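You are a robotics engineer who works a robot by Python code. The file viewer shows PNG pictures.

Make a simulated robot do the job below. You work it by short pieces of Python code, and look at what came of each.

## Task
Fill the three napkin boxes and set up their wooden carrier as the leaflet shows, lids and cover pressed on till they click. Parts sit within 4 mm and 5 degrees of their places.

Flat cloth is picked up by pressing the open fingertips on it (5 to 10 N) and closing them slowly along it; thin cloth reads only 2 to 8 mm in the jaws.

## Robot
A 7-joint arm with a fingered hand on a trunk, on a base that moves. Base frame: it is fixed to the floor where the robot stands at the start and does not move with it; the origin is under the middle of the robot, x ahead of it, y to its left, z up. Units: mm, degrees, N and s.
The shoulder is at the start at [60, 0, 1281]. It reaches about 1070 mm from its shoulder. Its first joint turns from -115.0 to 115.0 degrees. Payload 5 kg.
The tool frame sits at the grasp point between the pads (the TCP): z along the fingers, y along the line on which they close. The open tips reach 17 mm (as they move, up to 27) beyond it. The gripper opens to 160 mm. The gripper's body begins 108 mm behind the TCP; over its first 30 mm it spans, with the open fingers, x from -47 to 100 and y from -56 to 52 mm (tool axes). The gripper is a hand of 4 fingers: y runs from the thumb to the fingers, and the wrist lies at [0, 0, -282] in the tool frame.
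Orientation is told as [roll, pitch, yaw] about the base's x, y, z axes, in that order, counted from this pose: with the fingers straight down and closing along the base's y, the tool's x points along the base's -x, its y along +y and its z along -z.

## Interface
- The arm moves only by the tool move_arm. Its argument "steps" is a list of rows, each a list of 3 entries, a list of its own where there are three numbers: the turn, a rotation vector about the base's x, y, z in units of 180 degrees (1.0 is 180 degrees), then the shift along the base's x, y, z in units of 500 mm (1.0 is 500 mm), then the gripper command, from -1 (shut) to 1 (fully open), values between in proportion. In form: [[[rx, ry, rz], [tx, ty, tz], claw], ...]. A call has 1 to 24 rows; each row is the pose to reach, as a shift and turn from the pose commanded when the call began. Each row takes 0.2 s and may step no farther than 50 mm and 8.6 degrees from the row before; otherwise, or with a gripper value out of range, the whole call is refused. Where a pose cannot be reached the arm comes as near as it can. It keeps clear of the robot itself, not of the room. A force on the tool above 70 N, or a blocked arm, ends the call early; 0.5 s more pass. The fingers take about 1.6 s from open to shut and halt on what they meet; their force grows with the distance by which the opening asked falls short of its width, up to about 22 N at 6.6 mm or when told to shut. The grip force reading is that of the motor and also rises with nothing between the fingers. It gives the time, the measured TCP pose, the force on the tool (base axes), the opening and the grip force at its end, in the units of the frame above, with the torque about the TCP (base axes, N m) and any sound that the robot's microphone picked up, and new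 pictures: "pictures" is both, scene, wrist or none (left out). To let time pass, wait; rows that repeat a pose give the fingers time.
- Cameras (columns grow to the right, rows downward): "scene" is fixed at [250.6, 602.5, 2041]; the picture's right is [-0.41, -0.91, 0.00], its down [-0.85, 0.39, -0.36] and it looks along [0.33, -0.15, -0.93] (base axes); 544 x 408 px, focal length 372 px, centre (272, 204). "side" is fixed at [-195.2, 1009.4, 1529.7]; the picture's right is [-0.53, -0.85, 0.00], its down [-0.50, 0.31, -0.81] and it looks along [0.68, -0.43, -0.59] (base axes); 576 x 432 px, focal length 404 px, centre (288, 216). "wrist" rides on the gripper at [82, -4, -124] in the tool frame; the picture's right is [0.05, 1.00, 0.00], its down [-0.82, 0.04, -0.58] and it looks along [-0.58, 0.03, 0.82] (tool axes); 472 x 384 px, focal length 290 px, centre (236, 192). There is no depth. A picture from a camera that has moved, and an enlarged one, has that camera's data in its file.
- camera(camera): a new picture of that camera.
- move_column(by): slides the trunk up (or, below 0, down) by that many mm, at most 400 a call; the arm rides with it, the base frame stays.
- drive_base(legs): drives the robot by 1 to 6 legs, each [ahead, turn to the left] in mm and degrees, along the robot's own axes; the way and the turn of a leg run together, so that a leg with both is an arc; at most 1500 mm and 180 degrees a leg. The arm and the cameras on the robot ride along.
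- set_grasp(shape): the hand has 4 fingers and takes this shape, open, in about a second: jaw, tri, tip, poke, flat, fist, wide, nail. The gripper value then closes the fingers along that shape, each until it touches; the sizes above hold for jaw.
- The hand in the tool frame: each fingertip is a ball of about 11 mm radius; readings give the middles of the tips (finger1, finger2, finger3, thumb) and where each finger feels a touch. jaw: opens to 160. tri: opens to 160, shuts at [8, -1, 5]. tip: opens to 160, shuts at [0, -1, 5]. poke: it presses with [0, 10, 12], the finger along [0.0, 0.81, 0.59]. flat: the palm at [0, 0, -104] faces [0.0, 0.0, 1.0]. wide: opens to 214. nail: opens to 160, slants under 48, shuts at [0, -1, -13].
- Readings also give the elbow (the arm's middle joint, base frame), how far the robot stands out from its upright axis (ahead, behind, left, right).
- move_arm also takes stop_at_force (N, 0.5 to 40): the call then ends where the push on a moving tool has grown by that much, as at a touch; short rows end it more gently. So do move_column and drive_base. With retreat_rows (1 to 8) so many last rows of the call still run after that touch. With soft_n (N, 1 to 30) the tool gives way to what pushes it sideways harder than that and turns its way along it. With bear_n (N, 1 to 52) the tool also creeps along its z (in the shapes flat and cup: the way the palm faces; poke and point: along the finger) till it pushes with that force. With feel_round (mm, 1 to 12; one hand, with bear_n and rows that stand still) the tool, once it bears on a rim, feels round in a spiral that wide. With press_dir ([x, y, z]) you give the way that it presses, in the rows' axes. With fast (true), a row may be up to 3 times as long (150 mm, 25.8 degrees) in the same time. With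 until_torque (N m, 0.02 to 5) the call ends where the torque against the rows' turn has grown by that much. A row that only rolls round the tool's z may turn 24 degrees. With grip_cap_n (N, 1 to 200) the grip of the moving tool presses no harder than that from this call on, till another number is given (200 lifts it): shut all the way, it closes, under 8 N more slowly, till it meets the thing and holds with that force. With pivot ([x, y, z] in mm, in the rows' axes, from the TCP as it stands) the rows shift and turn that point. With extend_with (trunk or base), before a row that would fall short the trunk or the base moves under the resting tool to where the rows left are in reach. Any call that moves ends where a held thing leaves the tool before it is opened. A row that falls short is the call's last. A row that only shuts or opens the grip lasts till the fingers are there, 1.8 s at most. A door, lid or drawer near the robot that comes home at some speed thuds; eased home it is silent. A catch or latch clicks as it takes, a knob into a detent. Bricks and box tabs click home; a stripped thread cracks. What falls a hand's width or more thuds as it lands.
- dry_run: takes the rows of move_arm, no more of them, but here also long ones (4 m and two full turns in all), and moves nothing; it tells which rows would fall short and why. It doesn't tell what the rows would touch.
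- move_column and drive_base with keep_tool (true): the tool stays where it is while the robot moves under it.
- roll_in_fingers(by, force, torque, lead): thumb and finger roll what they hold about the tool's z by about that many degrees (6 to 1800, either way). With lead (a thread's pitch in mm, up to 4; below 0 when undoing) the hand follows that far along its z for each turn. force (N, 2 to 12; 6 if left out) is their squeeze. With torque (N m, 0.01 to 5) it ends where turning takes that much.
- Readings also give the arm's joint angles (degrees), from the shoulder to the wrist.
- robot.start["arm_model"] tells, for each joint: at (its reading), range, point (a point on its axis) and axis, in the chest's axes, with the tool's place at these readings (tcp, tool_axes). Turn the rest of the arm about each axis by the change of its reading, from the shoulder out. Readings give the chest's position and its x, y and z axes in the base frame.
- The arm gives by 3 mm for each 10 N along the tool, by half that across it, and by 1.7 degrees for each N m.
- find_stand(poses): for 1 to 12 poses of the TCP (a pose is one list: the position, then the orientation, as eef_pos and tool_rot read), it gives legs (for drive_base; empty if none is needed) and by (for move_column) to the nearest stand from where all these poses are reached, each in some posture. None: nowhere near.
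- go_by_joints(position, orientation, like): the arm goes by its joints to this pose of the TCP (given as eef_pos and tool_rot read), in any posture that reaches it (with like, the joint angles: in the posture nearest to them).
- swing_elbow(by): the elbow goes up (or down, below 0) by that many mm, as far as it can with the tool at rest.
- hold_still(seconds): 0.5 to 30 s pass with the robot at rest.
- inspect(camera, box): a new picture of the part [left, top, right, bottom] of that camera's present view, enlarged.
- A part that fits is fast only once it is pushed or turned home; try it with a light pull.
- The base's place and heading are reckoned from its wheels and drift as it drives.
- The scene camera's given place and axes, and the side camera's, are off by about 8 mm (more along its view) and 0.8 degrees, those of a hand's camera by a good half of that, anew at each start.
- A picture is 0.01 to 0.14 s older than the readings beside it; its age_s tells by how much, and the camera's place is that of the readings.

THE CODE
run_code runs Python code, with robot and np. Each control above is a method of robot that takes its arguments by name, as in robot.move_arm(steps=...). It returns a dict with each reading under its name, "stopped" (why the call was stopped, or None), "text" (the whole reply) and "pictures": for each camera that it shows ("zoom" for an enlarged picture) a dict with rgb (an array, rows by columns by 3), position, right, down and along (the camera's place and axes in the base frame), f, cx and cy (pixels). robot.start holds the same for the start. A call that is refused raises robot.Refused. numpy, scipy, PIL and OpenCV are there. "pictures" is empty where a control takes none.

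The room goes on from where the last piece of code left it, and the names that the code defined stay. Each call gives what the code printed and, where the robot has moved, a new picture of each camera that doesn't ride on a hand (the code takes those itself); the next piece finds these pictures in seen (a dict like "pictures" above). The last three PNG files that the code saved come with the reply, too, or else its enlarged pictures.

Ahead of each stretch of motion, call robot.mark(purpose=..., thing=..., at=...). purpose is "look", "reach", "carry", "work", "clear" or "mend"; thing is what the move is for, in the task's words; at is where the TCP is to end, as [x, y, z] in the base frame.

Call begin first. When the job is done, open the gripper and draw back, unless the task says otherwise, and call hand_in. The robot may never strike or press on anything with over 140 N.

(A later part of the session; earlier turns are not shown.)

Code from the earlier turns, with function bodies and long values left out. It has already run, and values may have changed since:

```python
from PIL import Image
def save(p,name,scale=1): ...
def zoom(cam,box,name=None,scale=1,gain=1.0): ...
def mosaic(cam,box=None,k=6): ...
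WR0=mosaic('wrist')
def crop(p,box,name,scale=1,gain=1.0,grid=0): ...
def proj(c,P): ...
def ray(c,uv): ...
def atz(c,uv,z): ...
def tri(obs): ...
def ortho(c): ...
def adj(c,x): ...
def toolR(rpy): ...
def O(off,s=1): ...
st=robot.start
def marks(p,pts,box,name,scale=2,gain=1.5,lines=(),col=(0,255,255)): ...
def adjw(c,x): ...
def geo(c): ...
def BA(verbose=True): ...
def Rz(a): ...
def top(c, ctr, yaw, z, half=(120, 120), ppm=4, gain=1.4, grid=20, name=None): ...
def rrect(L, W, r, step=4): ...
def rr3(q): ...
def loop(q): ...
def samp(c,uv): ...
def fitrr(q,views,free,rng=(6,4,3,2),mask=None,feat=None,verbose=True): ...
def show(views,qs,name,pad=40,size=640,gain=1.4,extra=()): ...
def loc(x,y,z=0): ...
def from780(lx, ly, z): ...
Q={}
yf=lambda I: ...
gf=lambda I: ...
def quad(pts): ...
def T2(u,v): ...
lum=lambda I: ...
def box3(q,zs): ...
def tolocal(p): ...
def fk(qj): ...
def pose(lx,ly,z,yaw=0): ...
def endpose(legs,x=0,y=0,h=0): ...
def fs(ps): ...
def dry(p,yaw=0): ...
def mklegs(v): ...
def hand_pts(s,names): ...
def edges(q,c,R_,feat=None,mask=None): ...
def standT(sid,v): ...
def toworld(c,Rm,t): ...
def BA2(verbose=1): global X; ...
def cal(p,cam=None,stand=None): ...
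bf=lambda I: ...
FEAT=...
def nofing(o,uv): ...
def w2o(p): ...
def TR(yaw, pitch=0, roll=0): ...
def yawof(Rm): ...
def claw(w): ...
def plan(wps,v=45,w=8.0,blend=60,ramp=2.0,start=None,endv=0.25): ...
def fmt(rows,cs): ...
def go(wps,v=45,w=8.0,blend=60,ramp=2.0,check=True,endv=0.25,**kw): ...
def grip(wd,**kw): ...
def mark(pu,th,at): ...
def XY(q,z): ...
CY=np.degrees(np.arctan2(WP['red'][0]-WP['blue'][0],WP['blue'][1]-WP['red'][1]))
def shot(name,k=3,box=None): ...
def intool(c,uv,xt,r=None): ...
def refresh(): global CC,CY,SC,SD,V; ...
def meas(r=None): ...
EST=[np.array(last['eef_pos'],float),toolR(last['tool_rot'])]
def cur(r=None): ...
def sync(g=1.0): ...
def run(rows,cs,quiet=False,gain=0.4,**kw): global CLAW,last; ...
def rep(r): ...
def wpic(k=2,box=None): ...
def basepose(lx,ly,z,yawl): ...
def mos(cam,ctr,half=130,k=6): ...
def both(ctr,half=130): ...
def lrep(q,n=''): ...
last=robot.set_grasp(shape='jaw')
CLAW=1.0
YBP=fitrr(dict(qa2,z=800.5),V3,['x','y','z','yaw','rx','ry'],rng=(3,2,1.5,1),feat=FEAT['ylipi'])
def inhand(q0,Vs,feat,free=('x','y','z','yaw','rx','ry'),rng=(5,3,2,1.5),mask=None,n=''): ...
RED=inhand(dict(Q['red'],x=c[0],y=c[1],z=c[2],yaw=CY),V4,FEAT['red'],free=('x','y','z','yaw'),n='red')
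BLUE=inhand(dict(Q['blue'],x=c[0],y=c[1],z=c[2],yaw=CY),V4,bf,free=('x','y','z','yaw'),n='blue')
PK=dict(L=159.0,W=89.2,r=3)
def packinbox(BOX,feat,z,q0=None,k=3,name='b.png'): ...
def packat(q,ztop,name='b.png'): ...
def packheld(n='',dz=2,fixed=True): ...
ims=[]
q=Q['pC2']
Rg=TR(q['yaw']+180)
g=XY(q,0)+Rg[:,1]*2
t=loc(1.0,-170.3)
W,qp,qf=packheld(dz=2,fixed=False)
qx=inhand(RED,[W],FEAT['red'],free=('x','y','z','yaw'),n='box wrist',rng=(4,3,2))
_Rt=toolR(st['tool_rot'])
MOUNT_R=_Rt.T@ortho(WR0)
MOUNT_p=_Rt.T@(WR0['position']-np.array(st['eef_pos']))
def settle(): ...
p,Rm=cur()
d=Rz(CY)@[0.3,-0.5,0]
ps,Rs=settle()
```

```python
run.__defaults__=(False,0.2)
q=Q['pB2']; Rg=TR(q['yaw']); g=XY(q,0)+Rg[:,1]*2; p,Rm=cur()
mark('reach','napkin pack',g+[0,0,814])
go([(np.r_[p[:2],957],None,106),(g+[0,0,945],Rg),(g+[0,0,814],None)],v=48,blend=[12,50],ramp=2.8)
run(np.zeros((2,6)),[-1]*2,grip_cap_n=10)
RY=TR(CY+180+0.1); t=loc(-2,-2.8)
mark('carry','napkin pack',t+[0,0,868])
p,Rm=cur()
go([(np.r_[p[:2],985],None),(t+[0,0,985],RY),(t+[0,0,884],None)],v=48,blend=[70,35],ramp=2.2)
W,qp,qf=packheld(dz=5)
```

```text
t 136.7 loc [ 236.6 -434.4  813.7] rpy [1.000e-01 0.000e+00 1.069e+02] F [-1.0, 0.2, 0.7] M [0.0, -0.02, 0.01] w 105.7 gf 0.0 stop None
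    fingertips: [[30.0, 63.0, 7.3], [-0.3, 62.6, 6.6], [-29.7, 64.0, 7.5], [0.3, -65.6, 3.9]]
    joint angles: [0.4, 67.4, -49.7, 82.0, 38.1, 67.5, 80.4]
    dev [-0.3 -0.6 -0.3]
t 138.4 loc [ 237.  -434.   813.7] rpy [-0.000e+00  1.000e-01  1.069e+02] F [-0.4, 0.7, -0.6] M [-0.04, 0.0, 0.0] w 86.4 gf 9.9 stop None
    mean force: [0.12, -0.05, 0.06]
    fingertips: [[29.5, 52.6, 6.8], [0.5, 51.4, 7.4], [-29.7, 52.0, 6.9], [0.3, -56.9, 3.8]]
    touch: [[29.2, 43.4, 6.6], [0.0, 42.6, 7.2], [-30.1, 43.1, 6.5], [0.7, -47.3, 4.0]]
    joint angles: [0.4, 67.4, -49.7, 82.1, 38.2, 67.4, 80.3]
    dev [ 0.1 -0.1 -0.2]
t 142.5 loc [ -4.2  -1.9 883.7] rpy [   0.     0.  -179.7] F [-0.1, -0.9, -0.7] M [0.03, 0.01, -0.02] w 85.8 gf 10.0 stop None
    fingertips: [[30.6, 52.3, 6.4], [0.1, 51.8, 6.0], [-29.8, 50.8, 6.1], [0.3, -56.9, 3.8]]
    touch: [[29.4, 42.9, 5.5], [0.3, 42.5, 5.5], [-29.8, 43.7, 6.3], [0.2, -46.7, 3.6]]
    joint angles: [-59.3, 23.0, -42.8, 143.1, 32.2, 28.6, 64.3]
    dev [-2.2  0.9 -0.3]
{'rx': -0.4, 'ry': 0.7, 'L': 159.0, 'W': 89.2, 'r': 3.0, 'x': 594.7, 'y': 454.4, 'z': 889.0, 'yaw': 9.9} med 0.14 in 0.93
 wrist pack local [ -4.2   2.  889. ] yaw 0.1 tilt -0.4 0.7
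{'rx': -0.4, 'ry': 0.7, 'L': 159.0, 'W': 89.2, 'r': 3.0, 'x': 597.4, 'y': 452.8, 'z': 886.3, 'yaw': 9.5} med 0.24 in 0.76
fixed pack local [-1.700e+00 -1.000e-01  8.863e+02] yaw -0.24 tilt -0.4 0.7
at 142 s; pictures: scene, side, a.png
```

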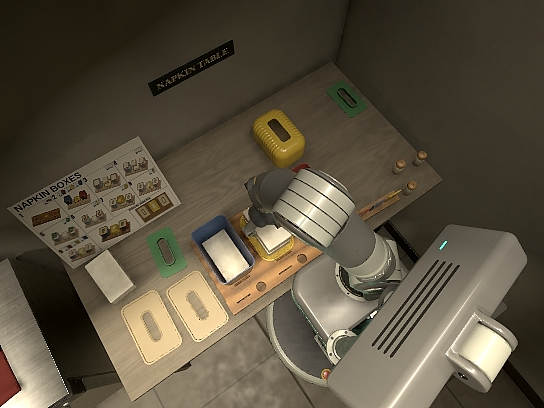

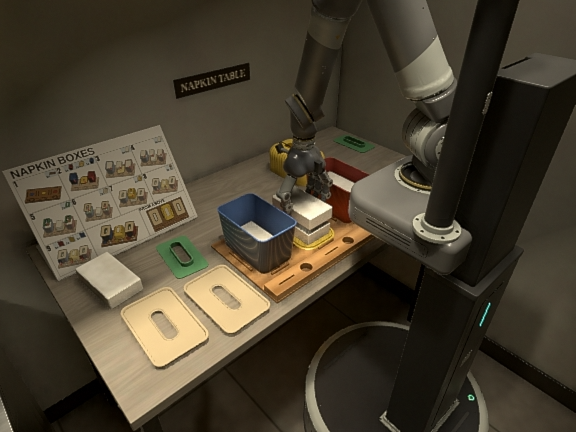

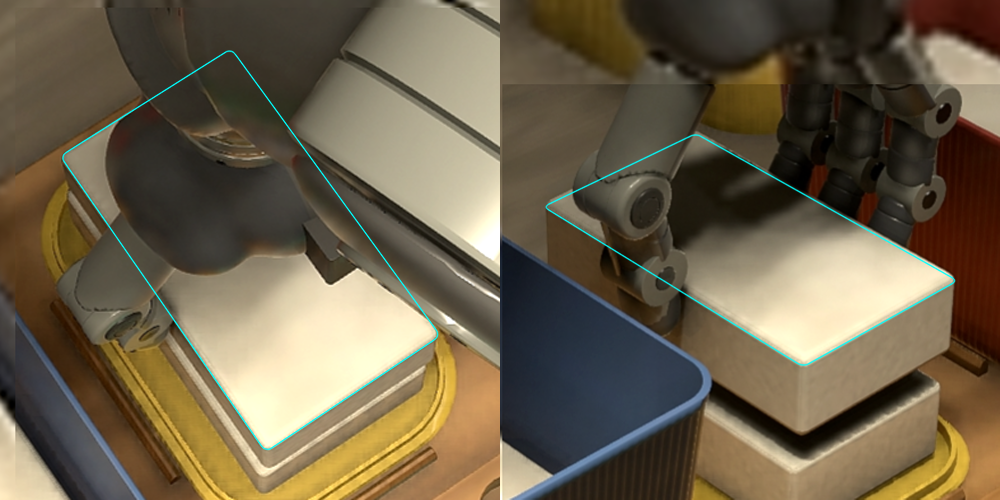

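```python
p,Rm=cur(); d=Rz(CY)@[1.8,0.5,0]
go([(p+d+[0,0,-8],None),(np.r_[(p+d)[:2],864],None)],v=4.5,stop_at_force=3,blend=3,ramp=1)
assert last['stopped'] and meas()[0][2]<873
mark('clear','napkin pack',loc(0,0,960))
grip(104,quiet=True)
q=Q['pA2']; Rg=TR(q['yaw']+180); g=XY(q,0)+Rg[:,1]*1+Rz(CY)@[-2.5,1.2,0]; p,Rm=cur()
mark('reach','napkin pack',g+[0,0,816.5])
go([(np.r_[p[:2],965],None),(g+[0,0,945],Rg,106),(g+[0,0,816.5],None)],v=48,blend=[25,70],ramp=2.5)
V4=both(loc(0,0,873),(90,60,15))
qf=inhand(dict(PK,x=YBP['x'],y=YBP['y'],z=873,yaw=CY),V4,lum,free=('x','y','z','yaw'),n='yellow pack 2',rng=(4,3,2,1.5))
show(V4,[qf],'a.png',size=500,gain=1.1);
save(robot.camera(camera='wrist')['pictures']['wrist'],'b.png',1.5)
```

```text
t 144.2 loc [ -1.1  -2.6 868. ] rpy [-1.000e-01  0.000e+00 -1.798e+02] F [-0.5, 0.0, -0.5] M [0.05, 0.01, 0.03] w 85.5 gf 9.5 stop stopped in row 6: the force on the tool changed by as much as was asked; the commanded pose now lies on the row's line, as far along as the tool got
    fingertips: [[30.6, 52.3, 6.4], [0.1, 51.8, 6.0], [-29.8, 50.8, 6.1], [0.3, -56.9, 3.8]]
    touch: [[30.4, 43.4, 6.2], [-0.1, 43.0, 5.9], [-30.3, 43.3, 6.3], [-0.2, -46.8, 4.4]]
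    joint angles: [-55.2, 25.3, -38.6, 142.8, 37.2, 26.4, 60.8]
    dev [-0.5 -0.5 -0. ]
t 149.9 loc [161.1 515.2 816.5] rpy [   0.3    0.  -172.9] F [0.1, -0.6, 0.7] M [0.02, 0.01, 0.0] w 104.7 gf 0.0 stop None
    fingertips: [[29.7, 63.4, 6.5], [-0.1, 62.8, 6.0], [-30.1, 62.9, 5.9], [-0.6, -65.5, 4.7]]
    joint angles: [-59.6, 86.2, -35.4, 21.3, 9.1, 91.4, 102.7]
    dev [ 1.7 -1.3  0. ]
{'rx': 0.0, 'ry': 0.0, 'L': 159.0, 'W': 89.2, 'r': 3.0, 'x': 599.5, 'y': 454.0, 'z': 873.0, 'yaw': 9.6} med 0.21 in 0.97
yellow pack 2 local [5.00e-01 7.00e-01 8.73e+02] yaw -0.19 tilt 0 0
at 150 s; pictures: scene, side, a.png, b.png
```

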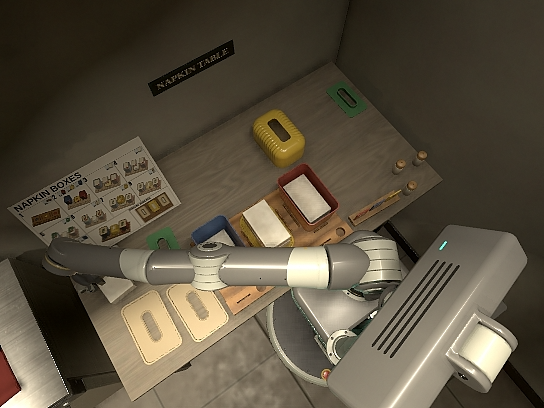

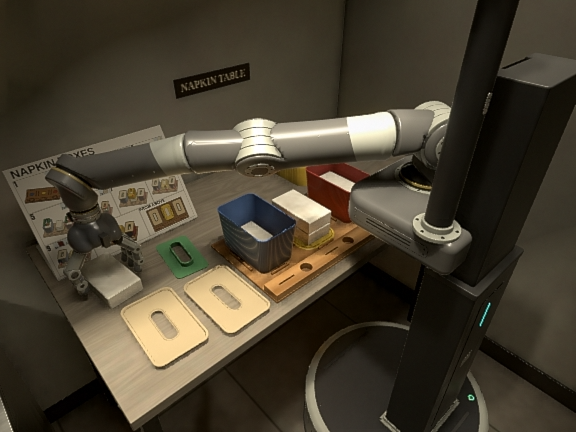

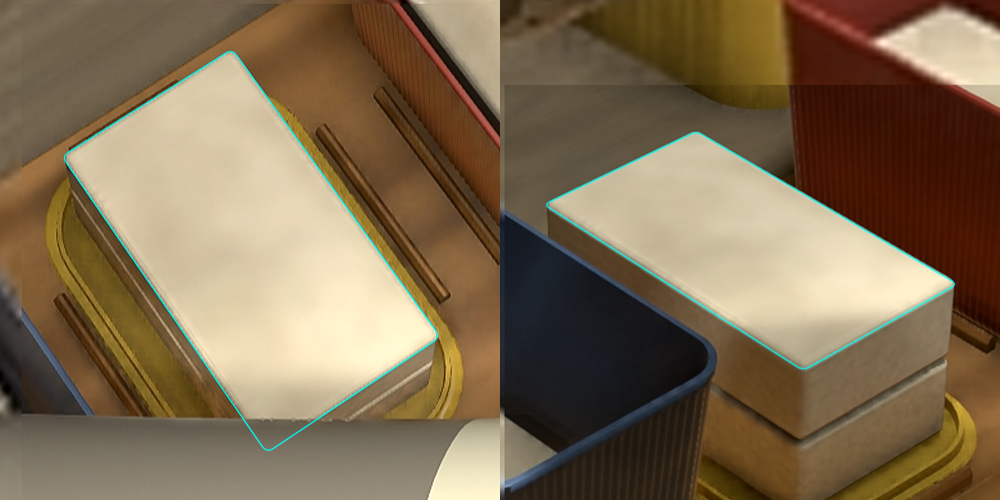

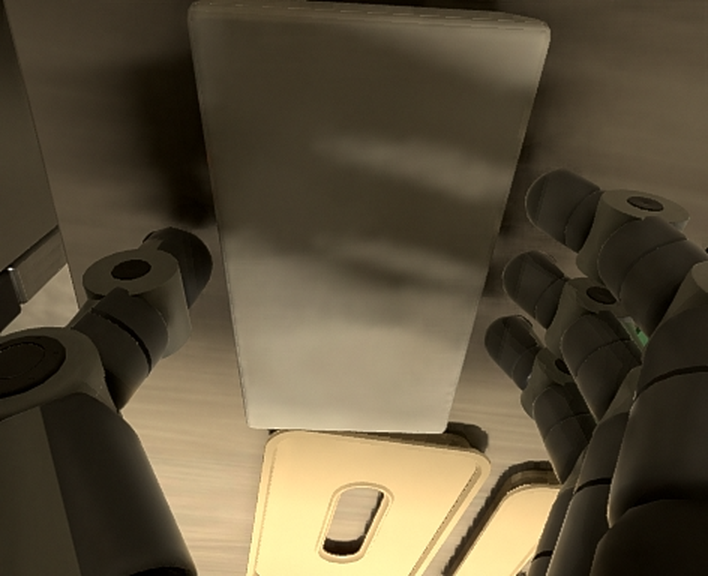

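```python
run(np.zeros((2,6)),[-1]*2,grip_cap_n=10)
t=loc(-0.5,160.5)
mark('carry','napkin pack',t+[0,0,936])
p,Rm=cur()
go([(p+Rz(CY)@[-8,-8,100],None),(loc(60,300,978),None),(t+[0,0,978],TR(CY+180.5)),(t+[0,0,944],None)],v=48,blend=[60,80,16],ramp=2.5)
W,qp,qf=packheld(dz=2)
qx=inhand(BLUE,[W],bf,free=('x','y','z','yaw'),n='box wrist',rng=(4,3,2))
marks(W,[],[0,0,1416,1152],'b.png',0.6,1.2,[loop(qp),loop(qx)]);
```

```text
t 151.5 loc [160.9 515.5 816.6] rpy [   0.3    0.  -172.9] F [-0.2, 0.9, 0.2] M [-0.05, 0.0, -0.01] w 85.9 gf 10.9 stop None
    mean force: [0.09, 0.15, -0.12]
    fingertips: [[30.7, 50.7, 5.8], [-0.1, 50.9, 6.0], [-29.7, 50.9, 6.8], [-0.1, -58.1, 3.5]]
    touch: [[30.1, 41.5, 6.3], [0.1, 42.5, 6.2], [-29.7, 42.0, 6.6], [0.2, -47.5, 4.0]]
    joint angles: [-59.6, 86.1, -35.4, 21.4, 9.1, 91.4, 102.7]
    dev [ 1.2 -0.8  0.1]
t 154.6 loc [  1.6 159.8 943.4] rpy [   0.2   -0.2 -179.3] F [0.2, 0.2, -1.9] M [-0.03, -0.01, 0.01] w 85.8 gf 10.3 stop None
    fingertips: [[30.3, 51.4, 7.6], [-0.2, 51.4, 7.1], [-29.7, 50.9, 6.8], [-0.1, -58.1, 3.5]]
    touch: [[31.0, 42.7, 5.7], [0.3, 41.9, 7.1], [-30.6, 42.2, 7.3], [0.3, -48.3, 3.6]]
    joint angles: [-84.7, 24.1, -49.0, 128.3, 17.2, 45.8, 92.1]
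    dev [ 2.1 -0.7 -0.6]
{'rx': 0.3, 'ry': 0.5, 'L': 159.0, 'W': 89.2, 'r': 3.0, 'x': 571.5, 'y': 614.7, 'z': 945.1, 'yaw': 10.6} med 0.13 in 0.96
 wrist pack local [1.000e-01 1.639e+02 9.451e+02] yaw 0.82 tilt 0.3 0.5
{'rx': 0.3, 'ry': 0.5, 'L': 159.0, 'W': 89.2, 'r': 3.0, 'x': 573.3, 'y': 613.9, 'z': 943.7, 'yaw': 10.3} med 0.24 in 0.85
fixed pack local [  1.8 162.8 943.7] yaw 0.52 tilt 0.3 0.5
{'rx': 0.0, 'ry': 0.0, 'x': 570.8, 'y': 614.3, 'z': 915.8, 'yaw': 9.9, 'L': 199.7, 'W': 125.8, 'r': 20.6} med 0.1 in 0.98
box wrist local [-6.000e-01  1.636e+02  9.158e+02] yaw 0.14 tilt 0 0
at 155 s; pictures: scene, side, a.png, b.png
```

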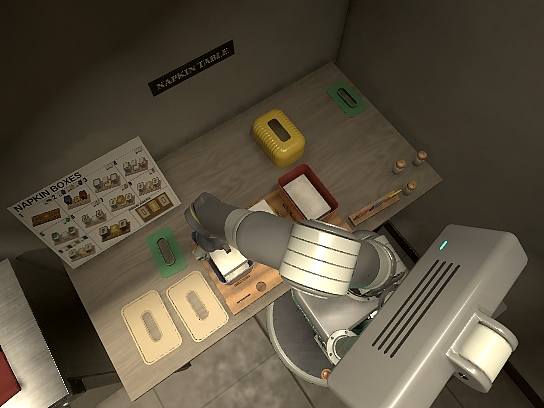

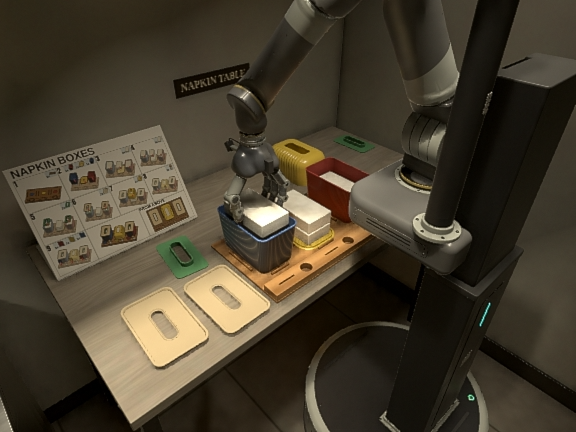

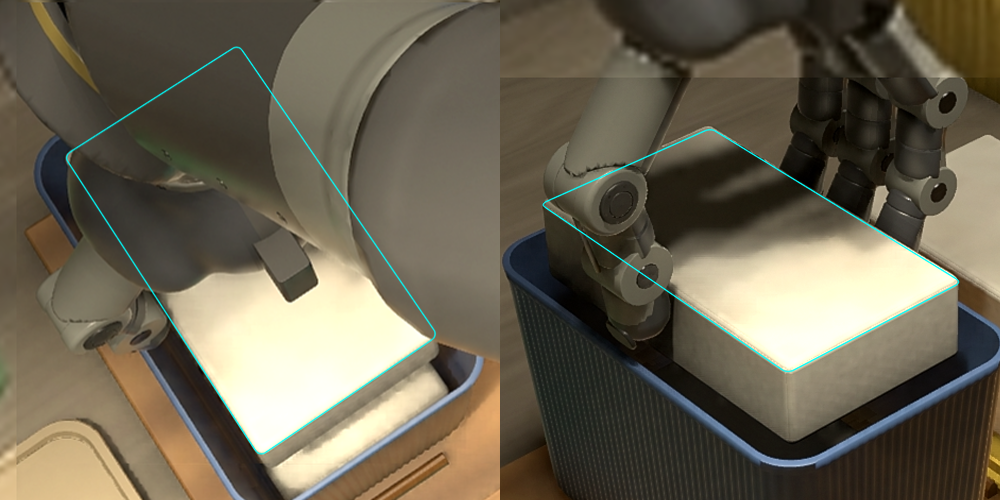

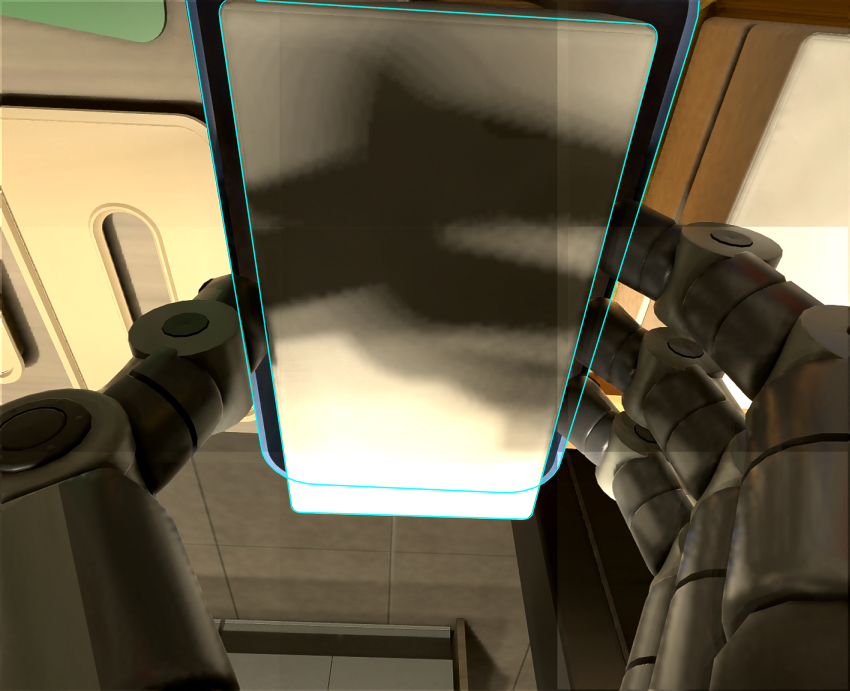

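```python
p,Rm=cur(); d=Rz(CY)@[-0.8,0.5,0]
go([(np.r_[(p+d)[:2],936.3],Rz(-0.4)@Rm)],v=6,stop_at_force=3,ramp=1)
grip(104)
qp2,qx2=packinbox(BLUE,bf,873)
```

```text
t 155.6 loc [-7.000e-01  1.608e+02  9.347e+02] rpy [ 1.000e-01 -2.000e-01 -1.798e+02] F [-0.2, 0.0, -1.0] M [-0.01, 0.0, -0.01] w 85.8 gf 10.0 stop None
    fingertips: [[30.3, 51.4, 7.6], [-0.2, 51.4, 7.1], [-29.7, 50.9, 6.8], [-0.1, -58.1, 3.5]]
    touch: [[29.9, 42.0, 5.5], [0.0, 42.6, 7.4], [-29.5, 42.0, 7.6], [0.2, -48.5, 5.1]]
    joint angles: [-84.0, 25.0, -48.1, 128.4, 18.7, 44.8, 91.9]
    dev [ 0.2 -0.1 -1.6]
t 156.8 loc [-7.000e-01  1.609e+02  9.352e+02] rpy [   0.    -0.2 -179.8] F [-0.3, -0.3, -0.6] M [0.05, -0.03, -0.01] w 102.8 gf 0.0 stop None
    mean force: [-0.32, 0.01, -0.34]
    fingertips: [[30.4, 62.3, 7.1], [0.1, 61.6, 6.9], [-30.1, 62.4, 7.2], [0.3, -64.5, 4.1]]
    joint angles: [-84.1, 25.0, -48.1, 128.4, 18.7, 44.8, 91.9]
    dev [ 0.2  0.  -0.8]
{'rx': 0.0, 'ry': 0.0, 'L': 159.0, 'W': 89.2, 'r': 3.0, 'x': 569.9, 'y': 619.3, 'z': 873.1, 'yaw': 9.6} med 0.11 in 1.0
pack local [-7.000e-01  1.687e+02  8.731e+02] yaw -0.15 tilt 0 0
{'rx': 0.0, 'ry': 0.0, 'x': 571.8, 'y': 614.0, 'z': 916.2, 'yaw': 10.0, 'L': 199.7, 'W': 125.8, 'r': 20.6} med 0.08 in 0.98
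box local [3.000e-01 1.632e+02 9.162e+02] yaw 0.21 tilt 0 0
pack - box [-1.   5.5  0. ]
at 157 s; pictures: scene, side, b.png
```

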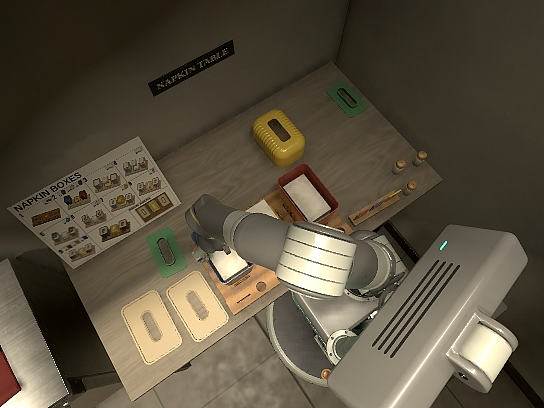

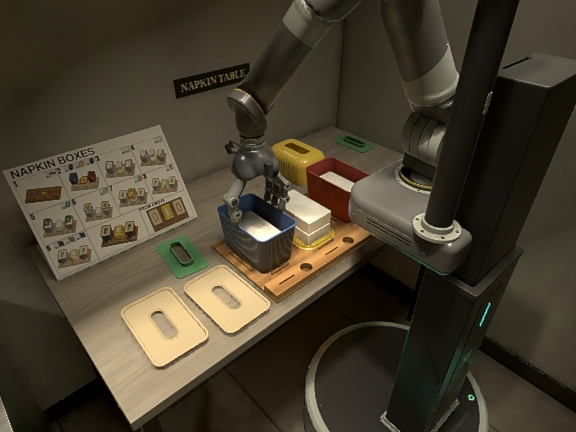

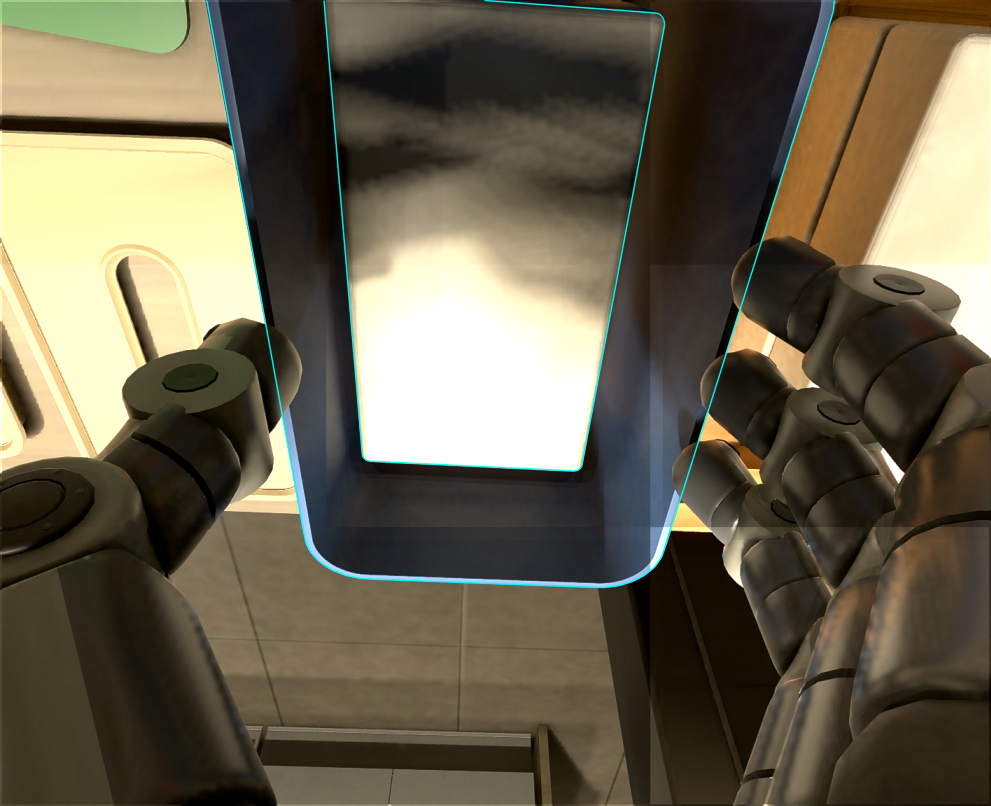

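```python
p,Rm=cur(); t=loc(0,226,0)
mark('work','napkin pack',t+[0,0,893])
go([((p+np.r_[t[:2],p[2]])/2+[0,0,7],None),(t+[0,0,938],None),(t+[0,0,899],None)],v=28,blend=[10,15],quiet=True)
go([(t+[0,0,886],None)],v=3,stop_at_force=3,ramp=0.5)
Wa=wpic(3)
rows=np.zeros((5,6)); dd=Rz(CY)@[0.8,-5.5,0]
rows[:,:3]=np.outer([0,.3,.6,.9,1],dd); rows[:,2]=-1.3
run(rows,[CLAW]*5)
Wb=wpic(3)
a=top(Wa,loc(0,165),CY,873.3,(100,100),3.5,1.3,10); b=top(Wb,loc(0,165),CY,873.3,(100,100),3.5,1.3,10)
Image.fromarray(np.hstack([a,b])).save('a.png')
V4=both(XY(BLUE,895),(110,75,25))
qx2=inhand(BLUE,V4,bf,free=('x','y','z','yaw'),n='box fixed',rng=(3,2))
qf=inhand(dict(qp2,y=qp2['y']-4),V4,lum,free=('x','y','yaw'),n='pack fixed',rng=(4,3,2))
show(V4,[qf,qx2],'b.png',size=500,gain=1.1);
```

```text
t 159.7 loc [  0.  227.4 894.4] rpy [ 1.000e-01  0.000e+00 -1.799e+02] F [0.1, 0.3, 1.1] M [-0.05, 0.02, 0.03] w 104.7 gf 0.0 stop stopped in row 4: the force on the tool changed by as much as was asked; the commanded pose now lies on the row's line, as far along as the tool got
    fingertips: [[30.4, 62.3, 7.1], [0.4, 63.5, 7.4], [-30.1, 62.4, 7.2], [0.3, -64.5, 4.1]]
    touch: [-, -, [-30.4, 66.3, 18.9], -]
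    joint angles: [-82.6, 34.4, -41.0, 121.0, 25.8, 43.9, 94.2]
    dev [-0.   1.2 -0. ]
t 160.9 loc [5.000e-01 2.214e+02 8.932e+02] rpy [   0.4    0.  -179.8] F [-0.5, 0.4, 3.6] M [-0.25, 0.0, 0.03] w 104.6 gf 0.1 stop None
    fingertips: [[30.4, 62.3, 7.1], [-0.8, 61.2, 6.7], [-29.3, 62.5, 6.9], [0.3, -64.5, 4.1]]
    touch: [[29.8, 66.2, 18.4], [-0.5, 64.8, 18.8], [-31.4, 66.9, 18.8], -]
    joint angles: [-82.4, 34.3, -41.2, 121.5, 25.7, 43.6, 93.9]
    dev [-0.4  0.5  0.1]
{'rx': 0.0, 'ry': 0.0, 'x': 572.8, 'y': 613.9, 'z': 915.5, 'yaw': 9.8, 'L': 199.7, 'W': 125.8, 'r': 20.6} med 0.15 in 0.64
box fixed local [  1.4 162.8 915.5] yaw 0.02 tilt 0 0
{'rx': 0.0, 'ry': 0.0, 'L': 159.0, 'W': 89.2, 'r': 3.0, 'x': 571.6, 'y': 615.9, 'z': 873.1, 'yaw': 9.8} med 0.64 in 0.53
pack fixed local [5.000e-01 1.650e+02 8.731e+02] yaw 0.0 tilt 0 0
at 161 s; pictures: scene, side, a.png, b.png
```

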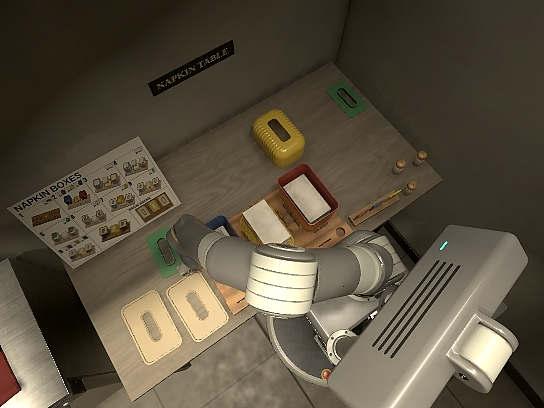

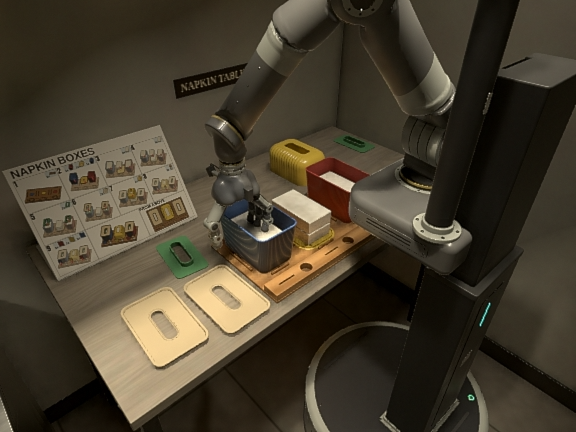

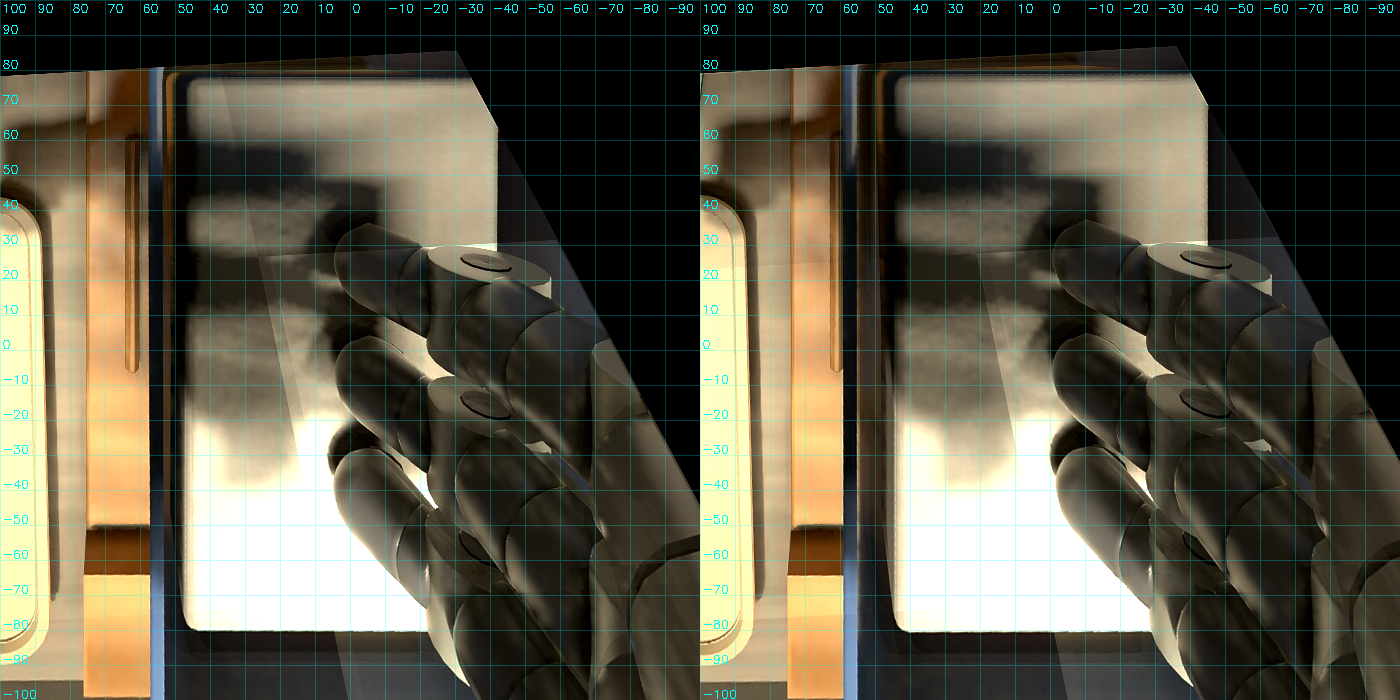

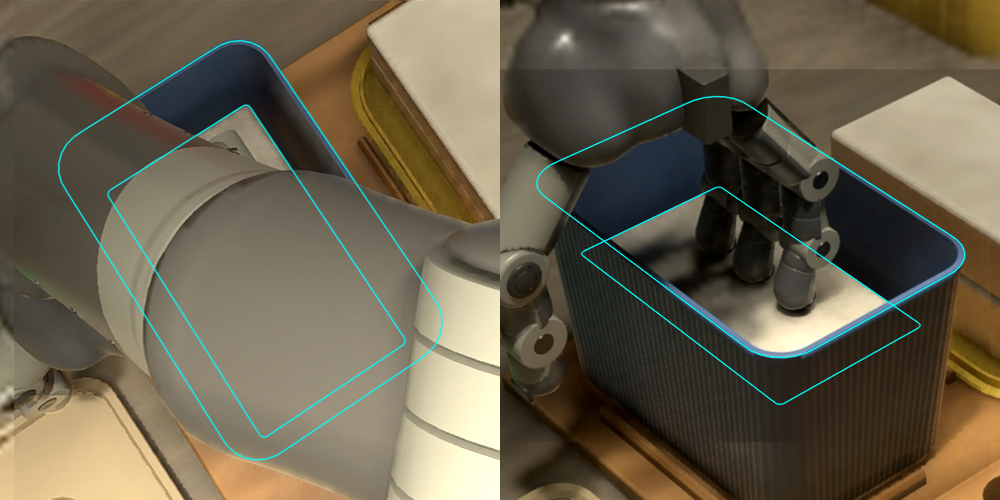

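```python
q=Q['g1']; print(q); Rg=TR(q['yaw']+180); g=XY(q,0)+Rg[:,1]*1.5+Rz(CY)@[-1.2,0.5,0]; p,Rm=cur()
mark('reach','green plate',g+[0,0,803])
go([(np.r_[p[:2],958],None),(g+[0,0,950],Rg,56),(g+[0,0,830],None)],v=42,blend=[15,30],ramp=2.5)
W=wpic(3)
qg=inhand(q,[W],gf,free=('x','y','z','yaw'),n='g1 wrist',rng=(4,3,2)); lrep(q,'prior')
marks(W,[],[0,0,1416,1152],'b.png',0.6,1.2,[loop(qg),loop(dict(qg,L=105.9,W=36,r=16.2,z=qg['z']+13.5))]);
V4=both(XY(BLUE,895),(110,75,25))
qx2=inhand(BLUE,V4,bf,free=('x','y','z','yaw'),n='box fixed',rng=(3,2))
qf=inhand(dict(qp2,y=qp2['y']-4),V4,lum,free=('x','y','yaw'),n='pack fixed',rng=(4,3,2))
show(V4,[qf,qx2],'a.png',size=500,gain=1.1);
```

```text
{'x': np.float64(680.1659750496547), 'y': np.float64(797.6302689724838), 'z': np.float64(783.0669470099027), 'yaw': np.float64(3.245780454007905), 'L': np.float64(166.02155364137892), 'W': np.float64(93.96466936603878), 'r': np.float64(14.338347395804057)}
t 163.5 loc [136.3 325.1 827.6] rpy [-0.000e+00  1.000e-01  1.737e+02] F [-0.1, 0.4, -0.3] M [-0.04, 0.04, 0.03] w 56.7 gf 0.1 stop None
    fingertips: [[30.6, 37.9, 6.2], [0.0, 38.2, 5.8], [-30.0, 38.4, 5.9], [-0.3, -41.1, 4.0]]
    joint angles: [-68.7, 57.8, -36.3, 86.8, 25.9, 57.5, 98.2]
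    dev [-0.6  0.4 -2.4]
{'rx': 0.0, 'ry': 0.0, 'x': 678.4, 'y': 799.5, 'z': 783.4, 'yaw': 3.2, 'L': 166.0, 'W': 94.0, 'r': 14.3} med 0.05 in 0.97
g1 wrist local [136.9 327.8 783.4] yaw -6.58 tilt 0 0
prior local [138.3 325.7 783.1] yaw -6.52 tilt 0 0
{'rx': 0.0, 'ry': 0.0, 'x': 573.0, 'y': 613.9, 'z': 915.5, 'yaw': 9.7, 'L': 199.7, 'W': 125.8, 'r': 20.6} med 0.09 in 0.84
box fixed local [  1.5 162.9 915.5] yaw -0.06 tilt 0 0
{'rx': 0.0, 'ry': 0.0, 'L': 159.0, 'W': 89.2, 'r': 3.0, 'x': 571.7, 'y': 615.6, 'z': 873.1, 'yaw': 9.7} med 0.06 in 0.89
pack fixed local [6.000e-01 1.648e+02 8.731e+02] yaw -0.06 tilt 0 0
at 164 s; pictures: scene, side, b.png, a.png
```

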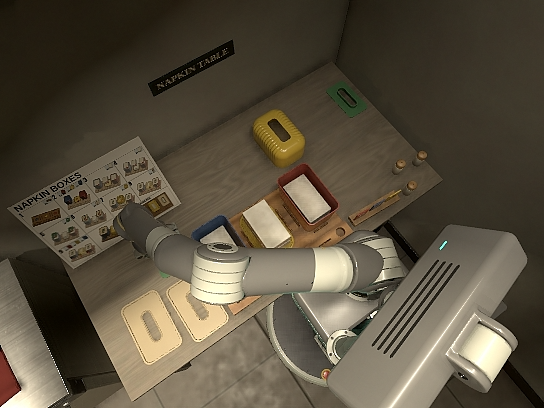

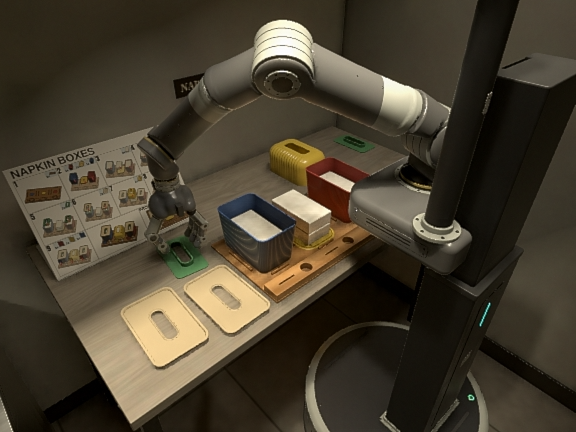

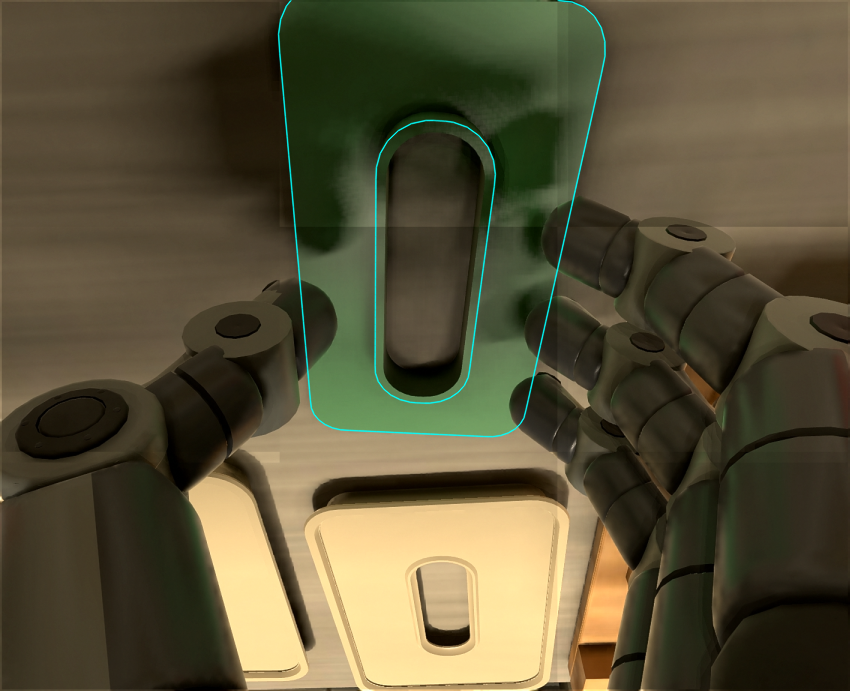

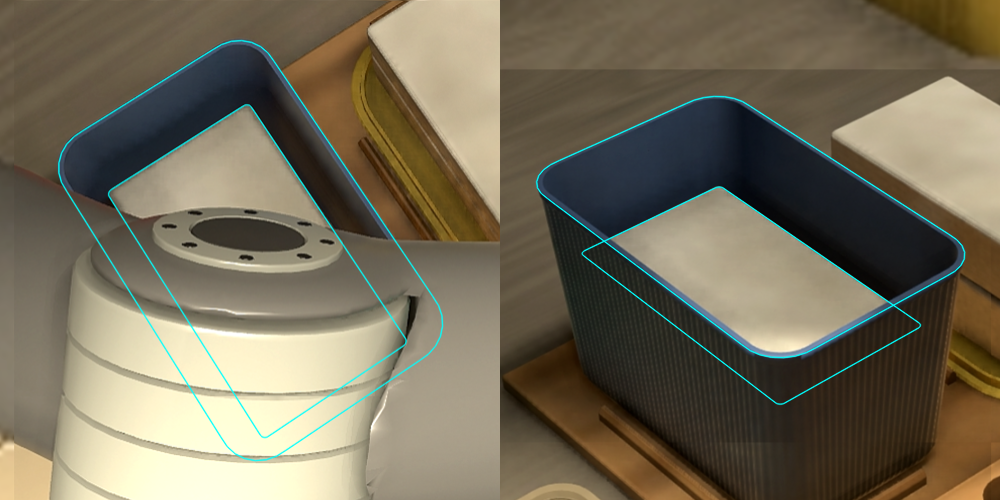

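```python
BLUE=qx2
Rg=TR(qg['yaw']+180); g=XY(qg,0)+Rg[:,1]*1.5
go([(g+[0,0,808],Rg),(g+[0,0,798],None)],v=4.5,stop_at_force=2.5,ramp=1,blend=3)
run(np.zeros((3,6)),[-1]*3,grip_cap_n=10)
```

```text
t 165.8 loc [137.9 326.4 801.1] rpy [1.000e-01 1.000e-01 1.732e+02] F [0.4, -0.8, 1.6] M [-0.07, 0.02, 0.02] w 56.8 gf 0.1 stop stopped in row 9: the force on the tool changed by as much as was asked; the commanded pose now lies on the row's line, as far along as the tool got
    fingertips: [[30.6, 37.9, 6.2], [0.0, 38.2, 5.8], [-29.9, 38.8, 6.3], [-0.3, -41.1, 4.0]]
    touch: [-, -, [-31.5, 38.0, 19.6], -]
    joint angles: [-68.0, 60.5, -35.2, 85.9, 27.8, 55.4, 98.8]
    dev [1.1 0.1 0. ]
t 167.5 loc [137.8 326.6 801.2] rpy [1.000e-01 1.000e-01 1.732e+02] F [0.0, 0.4, 1.9] M [-0.03, 0.06, 0.0] w 32.7 gf 9.8 stop None
    mean force: [-0.06, -0.03, 1.19]
    fingertips: [[30.1, 25.6, 5.9], [-0.4, 25.8, 5.5], [-29.9, 25.9, 6.1], [-0.5, -28.7, 3.7]]
    touch: [[30.4, 17.7, 6.8], [-0.4, 17.1, 6.1], [-30.9, 20.3, 10.5], [0.0, -19.2, 6.4]]
    joint angles: [-68.0, 60.4, -35.1, 86.0, 27.9, 55.4, 98.8]
    dev [0.8 0.3 0.1]
at 168 s; pictures: scene, side
```

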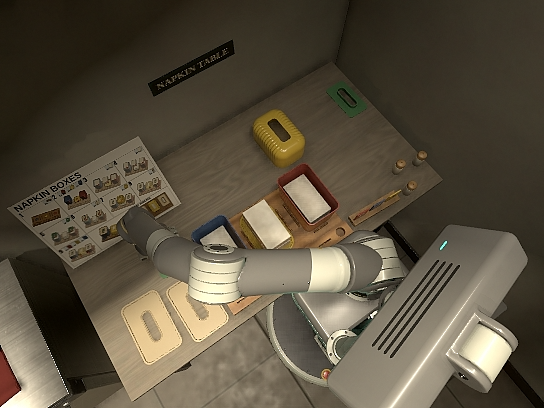

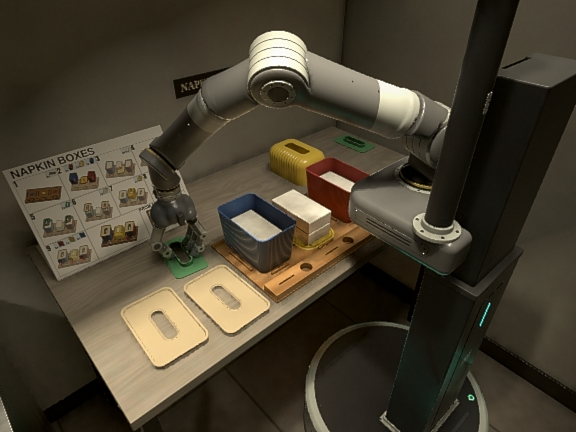

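```python
t=loc(-0.5,162.5)
mark('carry','green plate',t+[0,0,897])
p,Rm=cur()
go([(np.r_[p[:2],962],None),(t+[0,0,962],TR(CY+180.3)),(t+[0,0,925],None)],v=42,blend=[45,18],ramp=3)
W=wpic(3); p,Rm=meas(); c=p-Rm[:,1]*1
GP=dict(L=166.0,W=94.0,r=14.3)
qg=inhand(dict(GP,x=c[0],y=c[1],z=p[2]-18,yaw=CY),[W],gf,n='plate wrist',rng=(4,3,2))
qx=inhand(BLUE,[W],bf,free=('x','y','z','yaw'),n='box wrist',rng=(4,3,2))
marks(W,[],[0,0,1416,1152],'b.png',0.7,1.4,[loop(qg),loop(qx)]);
S2=mos('side',p+[0,0,30],(70,90,60)); uv=proj(S2,p+[0,0,30])[0]; bx=[int(uv[0])-200,int(uv[1])-170,int(uv[0])+200,int(uv[1])+170]; print(bx)
crop(S2,bx,'a.png',2.5,1.8)
```

```text
t 170.4 loc [ -2.3 161.8 925.3] rpy [-2.000e-01 -1.000e-01 -1.799e+02] F [0.5, 0.3, -0.7] M [-0.01, -0.03, 0.03] w 32.6 gf 9.7 stop None
    fingertips: [[30.1, 25.6, 5.9], [-0.4, 25.8, 5.5], [-30.1, 25.4, 7.2], [-0.5, -28.7, 3.7]]
    touch: [[30.5, 16.5, 6.2], [-0.1, 17.2, 6.7], [-29.8, 17.5, 7.6], [0.4, -19.2, 5.1]]
    joint angles: [-80.5, 25.0, -44.0, 128.9, 19.2, 42.3, 92.9]
    dev [-1.8 -0.7  0.3]
{'rx': 0.5, 'ry': -0.1, 'L': 166.0, 'W': 94.0, 'r': 14.3, 'x': 570.6, 'y': 613.5, 'z': 908.5, 'yaw': 9.8} med 0.03 in 0.95
plate wrist local [-9.000e-01  1.628e+02  9.085e+02] yaw 0.0 tilt 0.5 -0.1
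{'rx': 0.0, 'ry': 0.0, 'x': 572.2, 'y': 613.1, 'z': 917.3, 'yaw': 9.8, 'L': 199.7, 'W': 125.8, 'r': 20.6} med 0.06 in 0.94
box wrist local [6.000e-01 1.622e+02 9.173e+02] yaw 0.04 tilt 0 0
[1339, 1048, 1739, 1388]
at 170 s; pictures: scene, side, b.png, a.png
```

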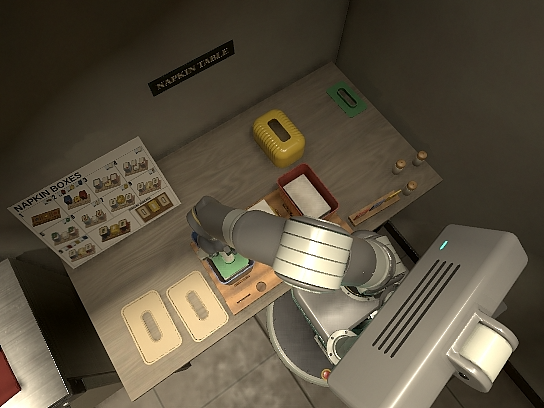

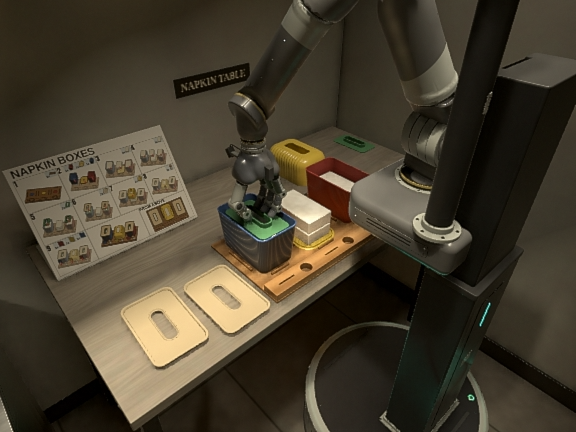

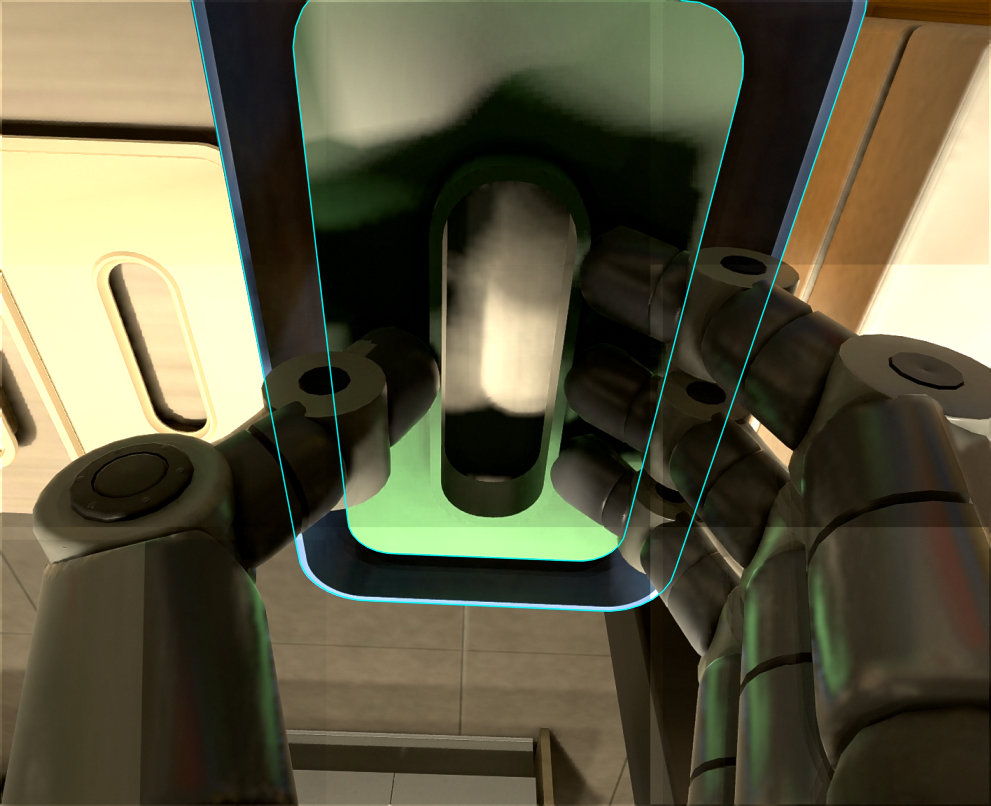

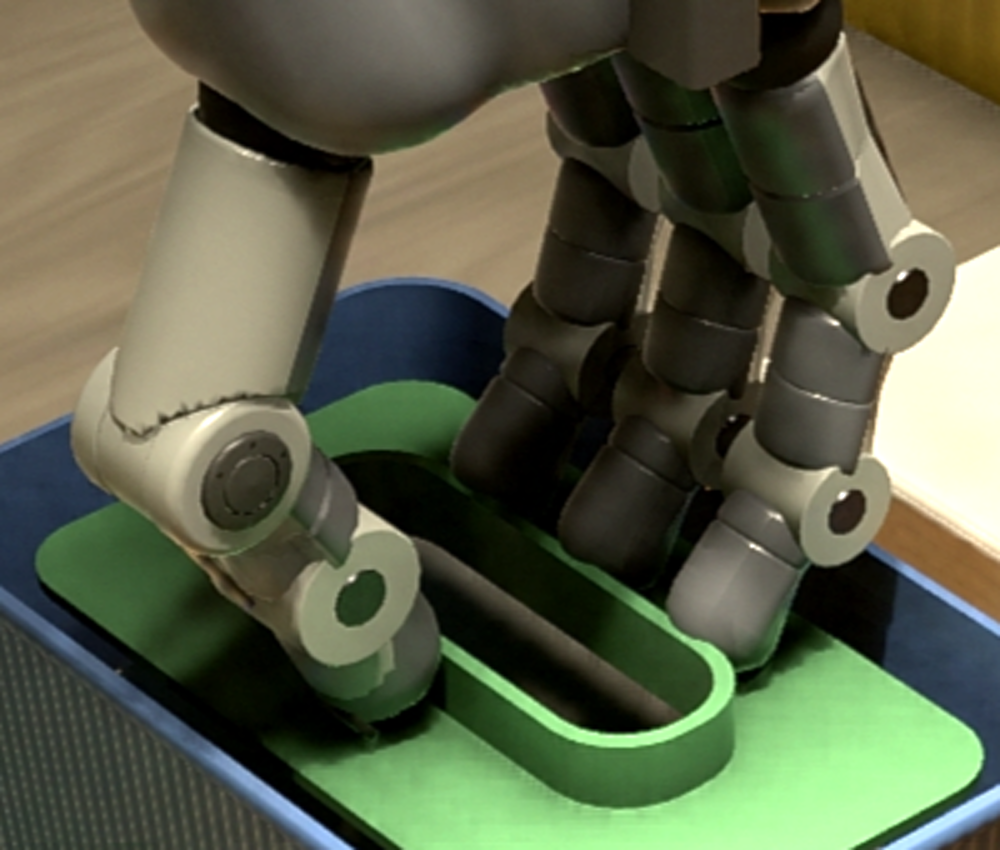

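```python
b8=O((bx[0],bx[1]),2.5)
for n,uv,xt in [('k3',(846,512),-41.3),('k3p',(906,293),-41.4),('tk1',(360,598),-13.8),('tk2',(250,481),-16.6)]: print(n,intool(S2,b8(*uv),xt,last).round(1))
for n,uv,xt in [('k1',(743,265),41.3),('k1p',(926,371),41.4),('tk1',(324,381),13.8),('tk2',(129,475),16.6),('k1edge',(799,282),41),('tk1edge',(263,385),13.5),('tk2edge',(33,520),15)]: print(n,intool(W,np.array(uv)/.7,xt,last).round(1))
```

```text
k3 [-41.3  41.4 -14.5]
k3p [-41.4  55.1 -53. ]
tk1 [-13.8 -41.6 -21.1]
tk2 [-16.6 -63.6 -55.9]
k1 [ 41.3  45.9 -10.9]
k1p [ 41.4  60.6 -50.1]
tk1 [ 13.8 -39.1 -19.4]
tk2 [ 16.6 -62.2 -54. ]
k1edge [ 41.   54.8 -17.4]
tk1edge [ 13.5 -51.3 -21.6]
tk2edge [ 15.  -72.5 -63. ]
at 170 s; pictures: none, as the robot has not moved
```

```python
p,Rm=cur(); d=Rz(CY)@[1.0,0.8,0]
go([(np.r_[(p+d)[:2],903],None),(np.r_[(p+d)[:2],892],None)],v=4.5,stop_at_force=2.5,blend=3,ramp=1)
```

```text
t 172.7 loc [-1.000e-01  1.633e+02  8.960e+02] rpy [-2.000e-01 -1.000e-01 -1.799e+02] F [-0.4, 0.3, 2.0] M [-0.03, 0.01, 0.01] w 32.6 gf 10.0 stop stopped in row 9: the force on the tool changed by as much as was asked; the commanded pose now lies on the row's line, as far along as the tool got
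    fingertips: [[30.1, 25.6, 5.9], [-0.4, 25.8, 5.5], [-28.8, 25.4, 5.9], [-0.5, -28.7, 3.7]]
    touch: [[31.6, 16.1, 7.4], [-0.6, 17.3, 6.5], [-29.4, 18.8, 10.8], [0.1, -19.3, 6.7]]
    joint angles: [-76.9, 28.7, -40.0, 128.8, 24.7, 38.6, 90.1]
    dev [-0.3  0.2 -0. ]
at 173 s; pictures: scene, side
```

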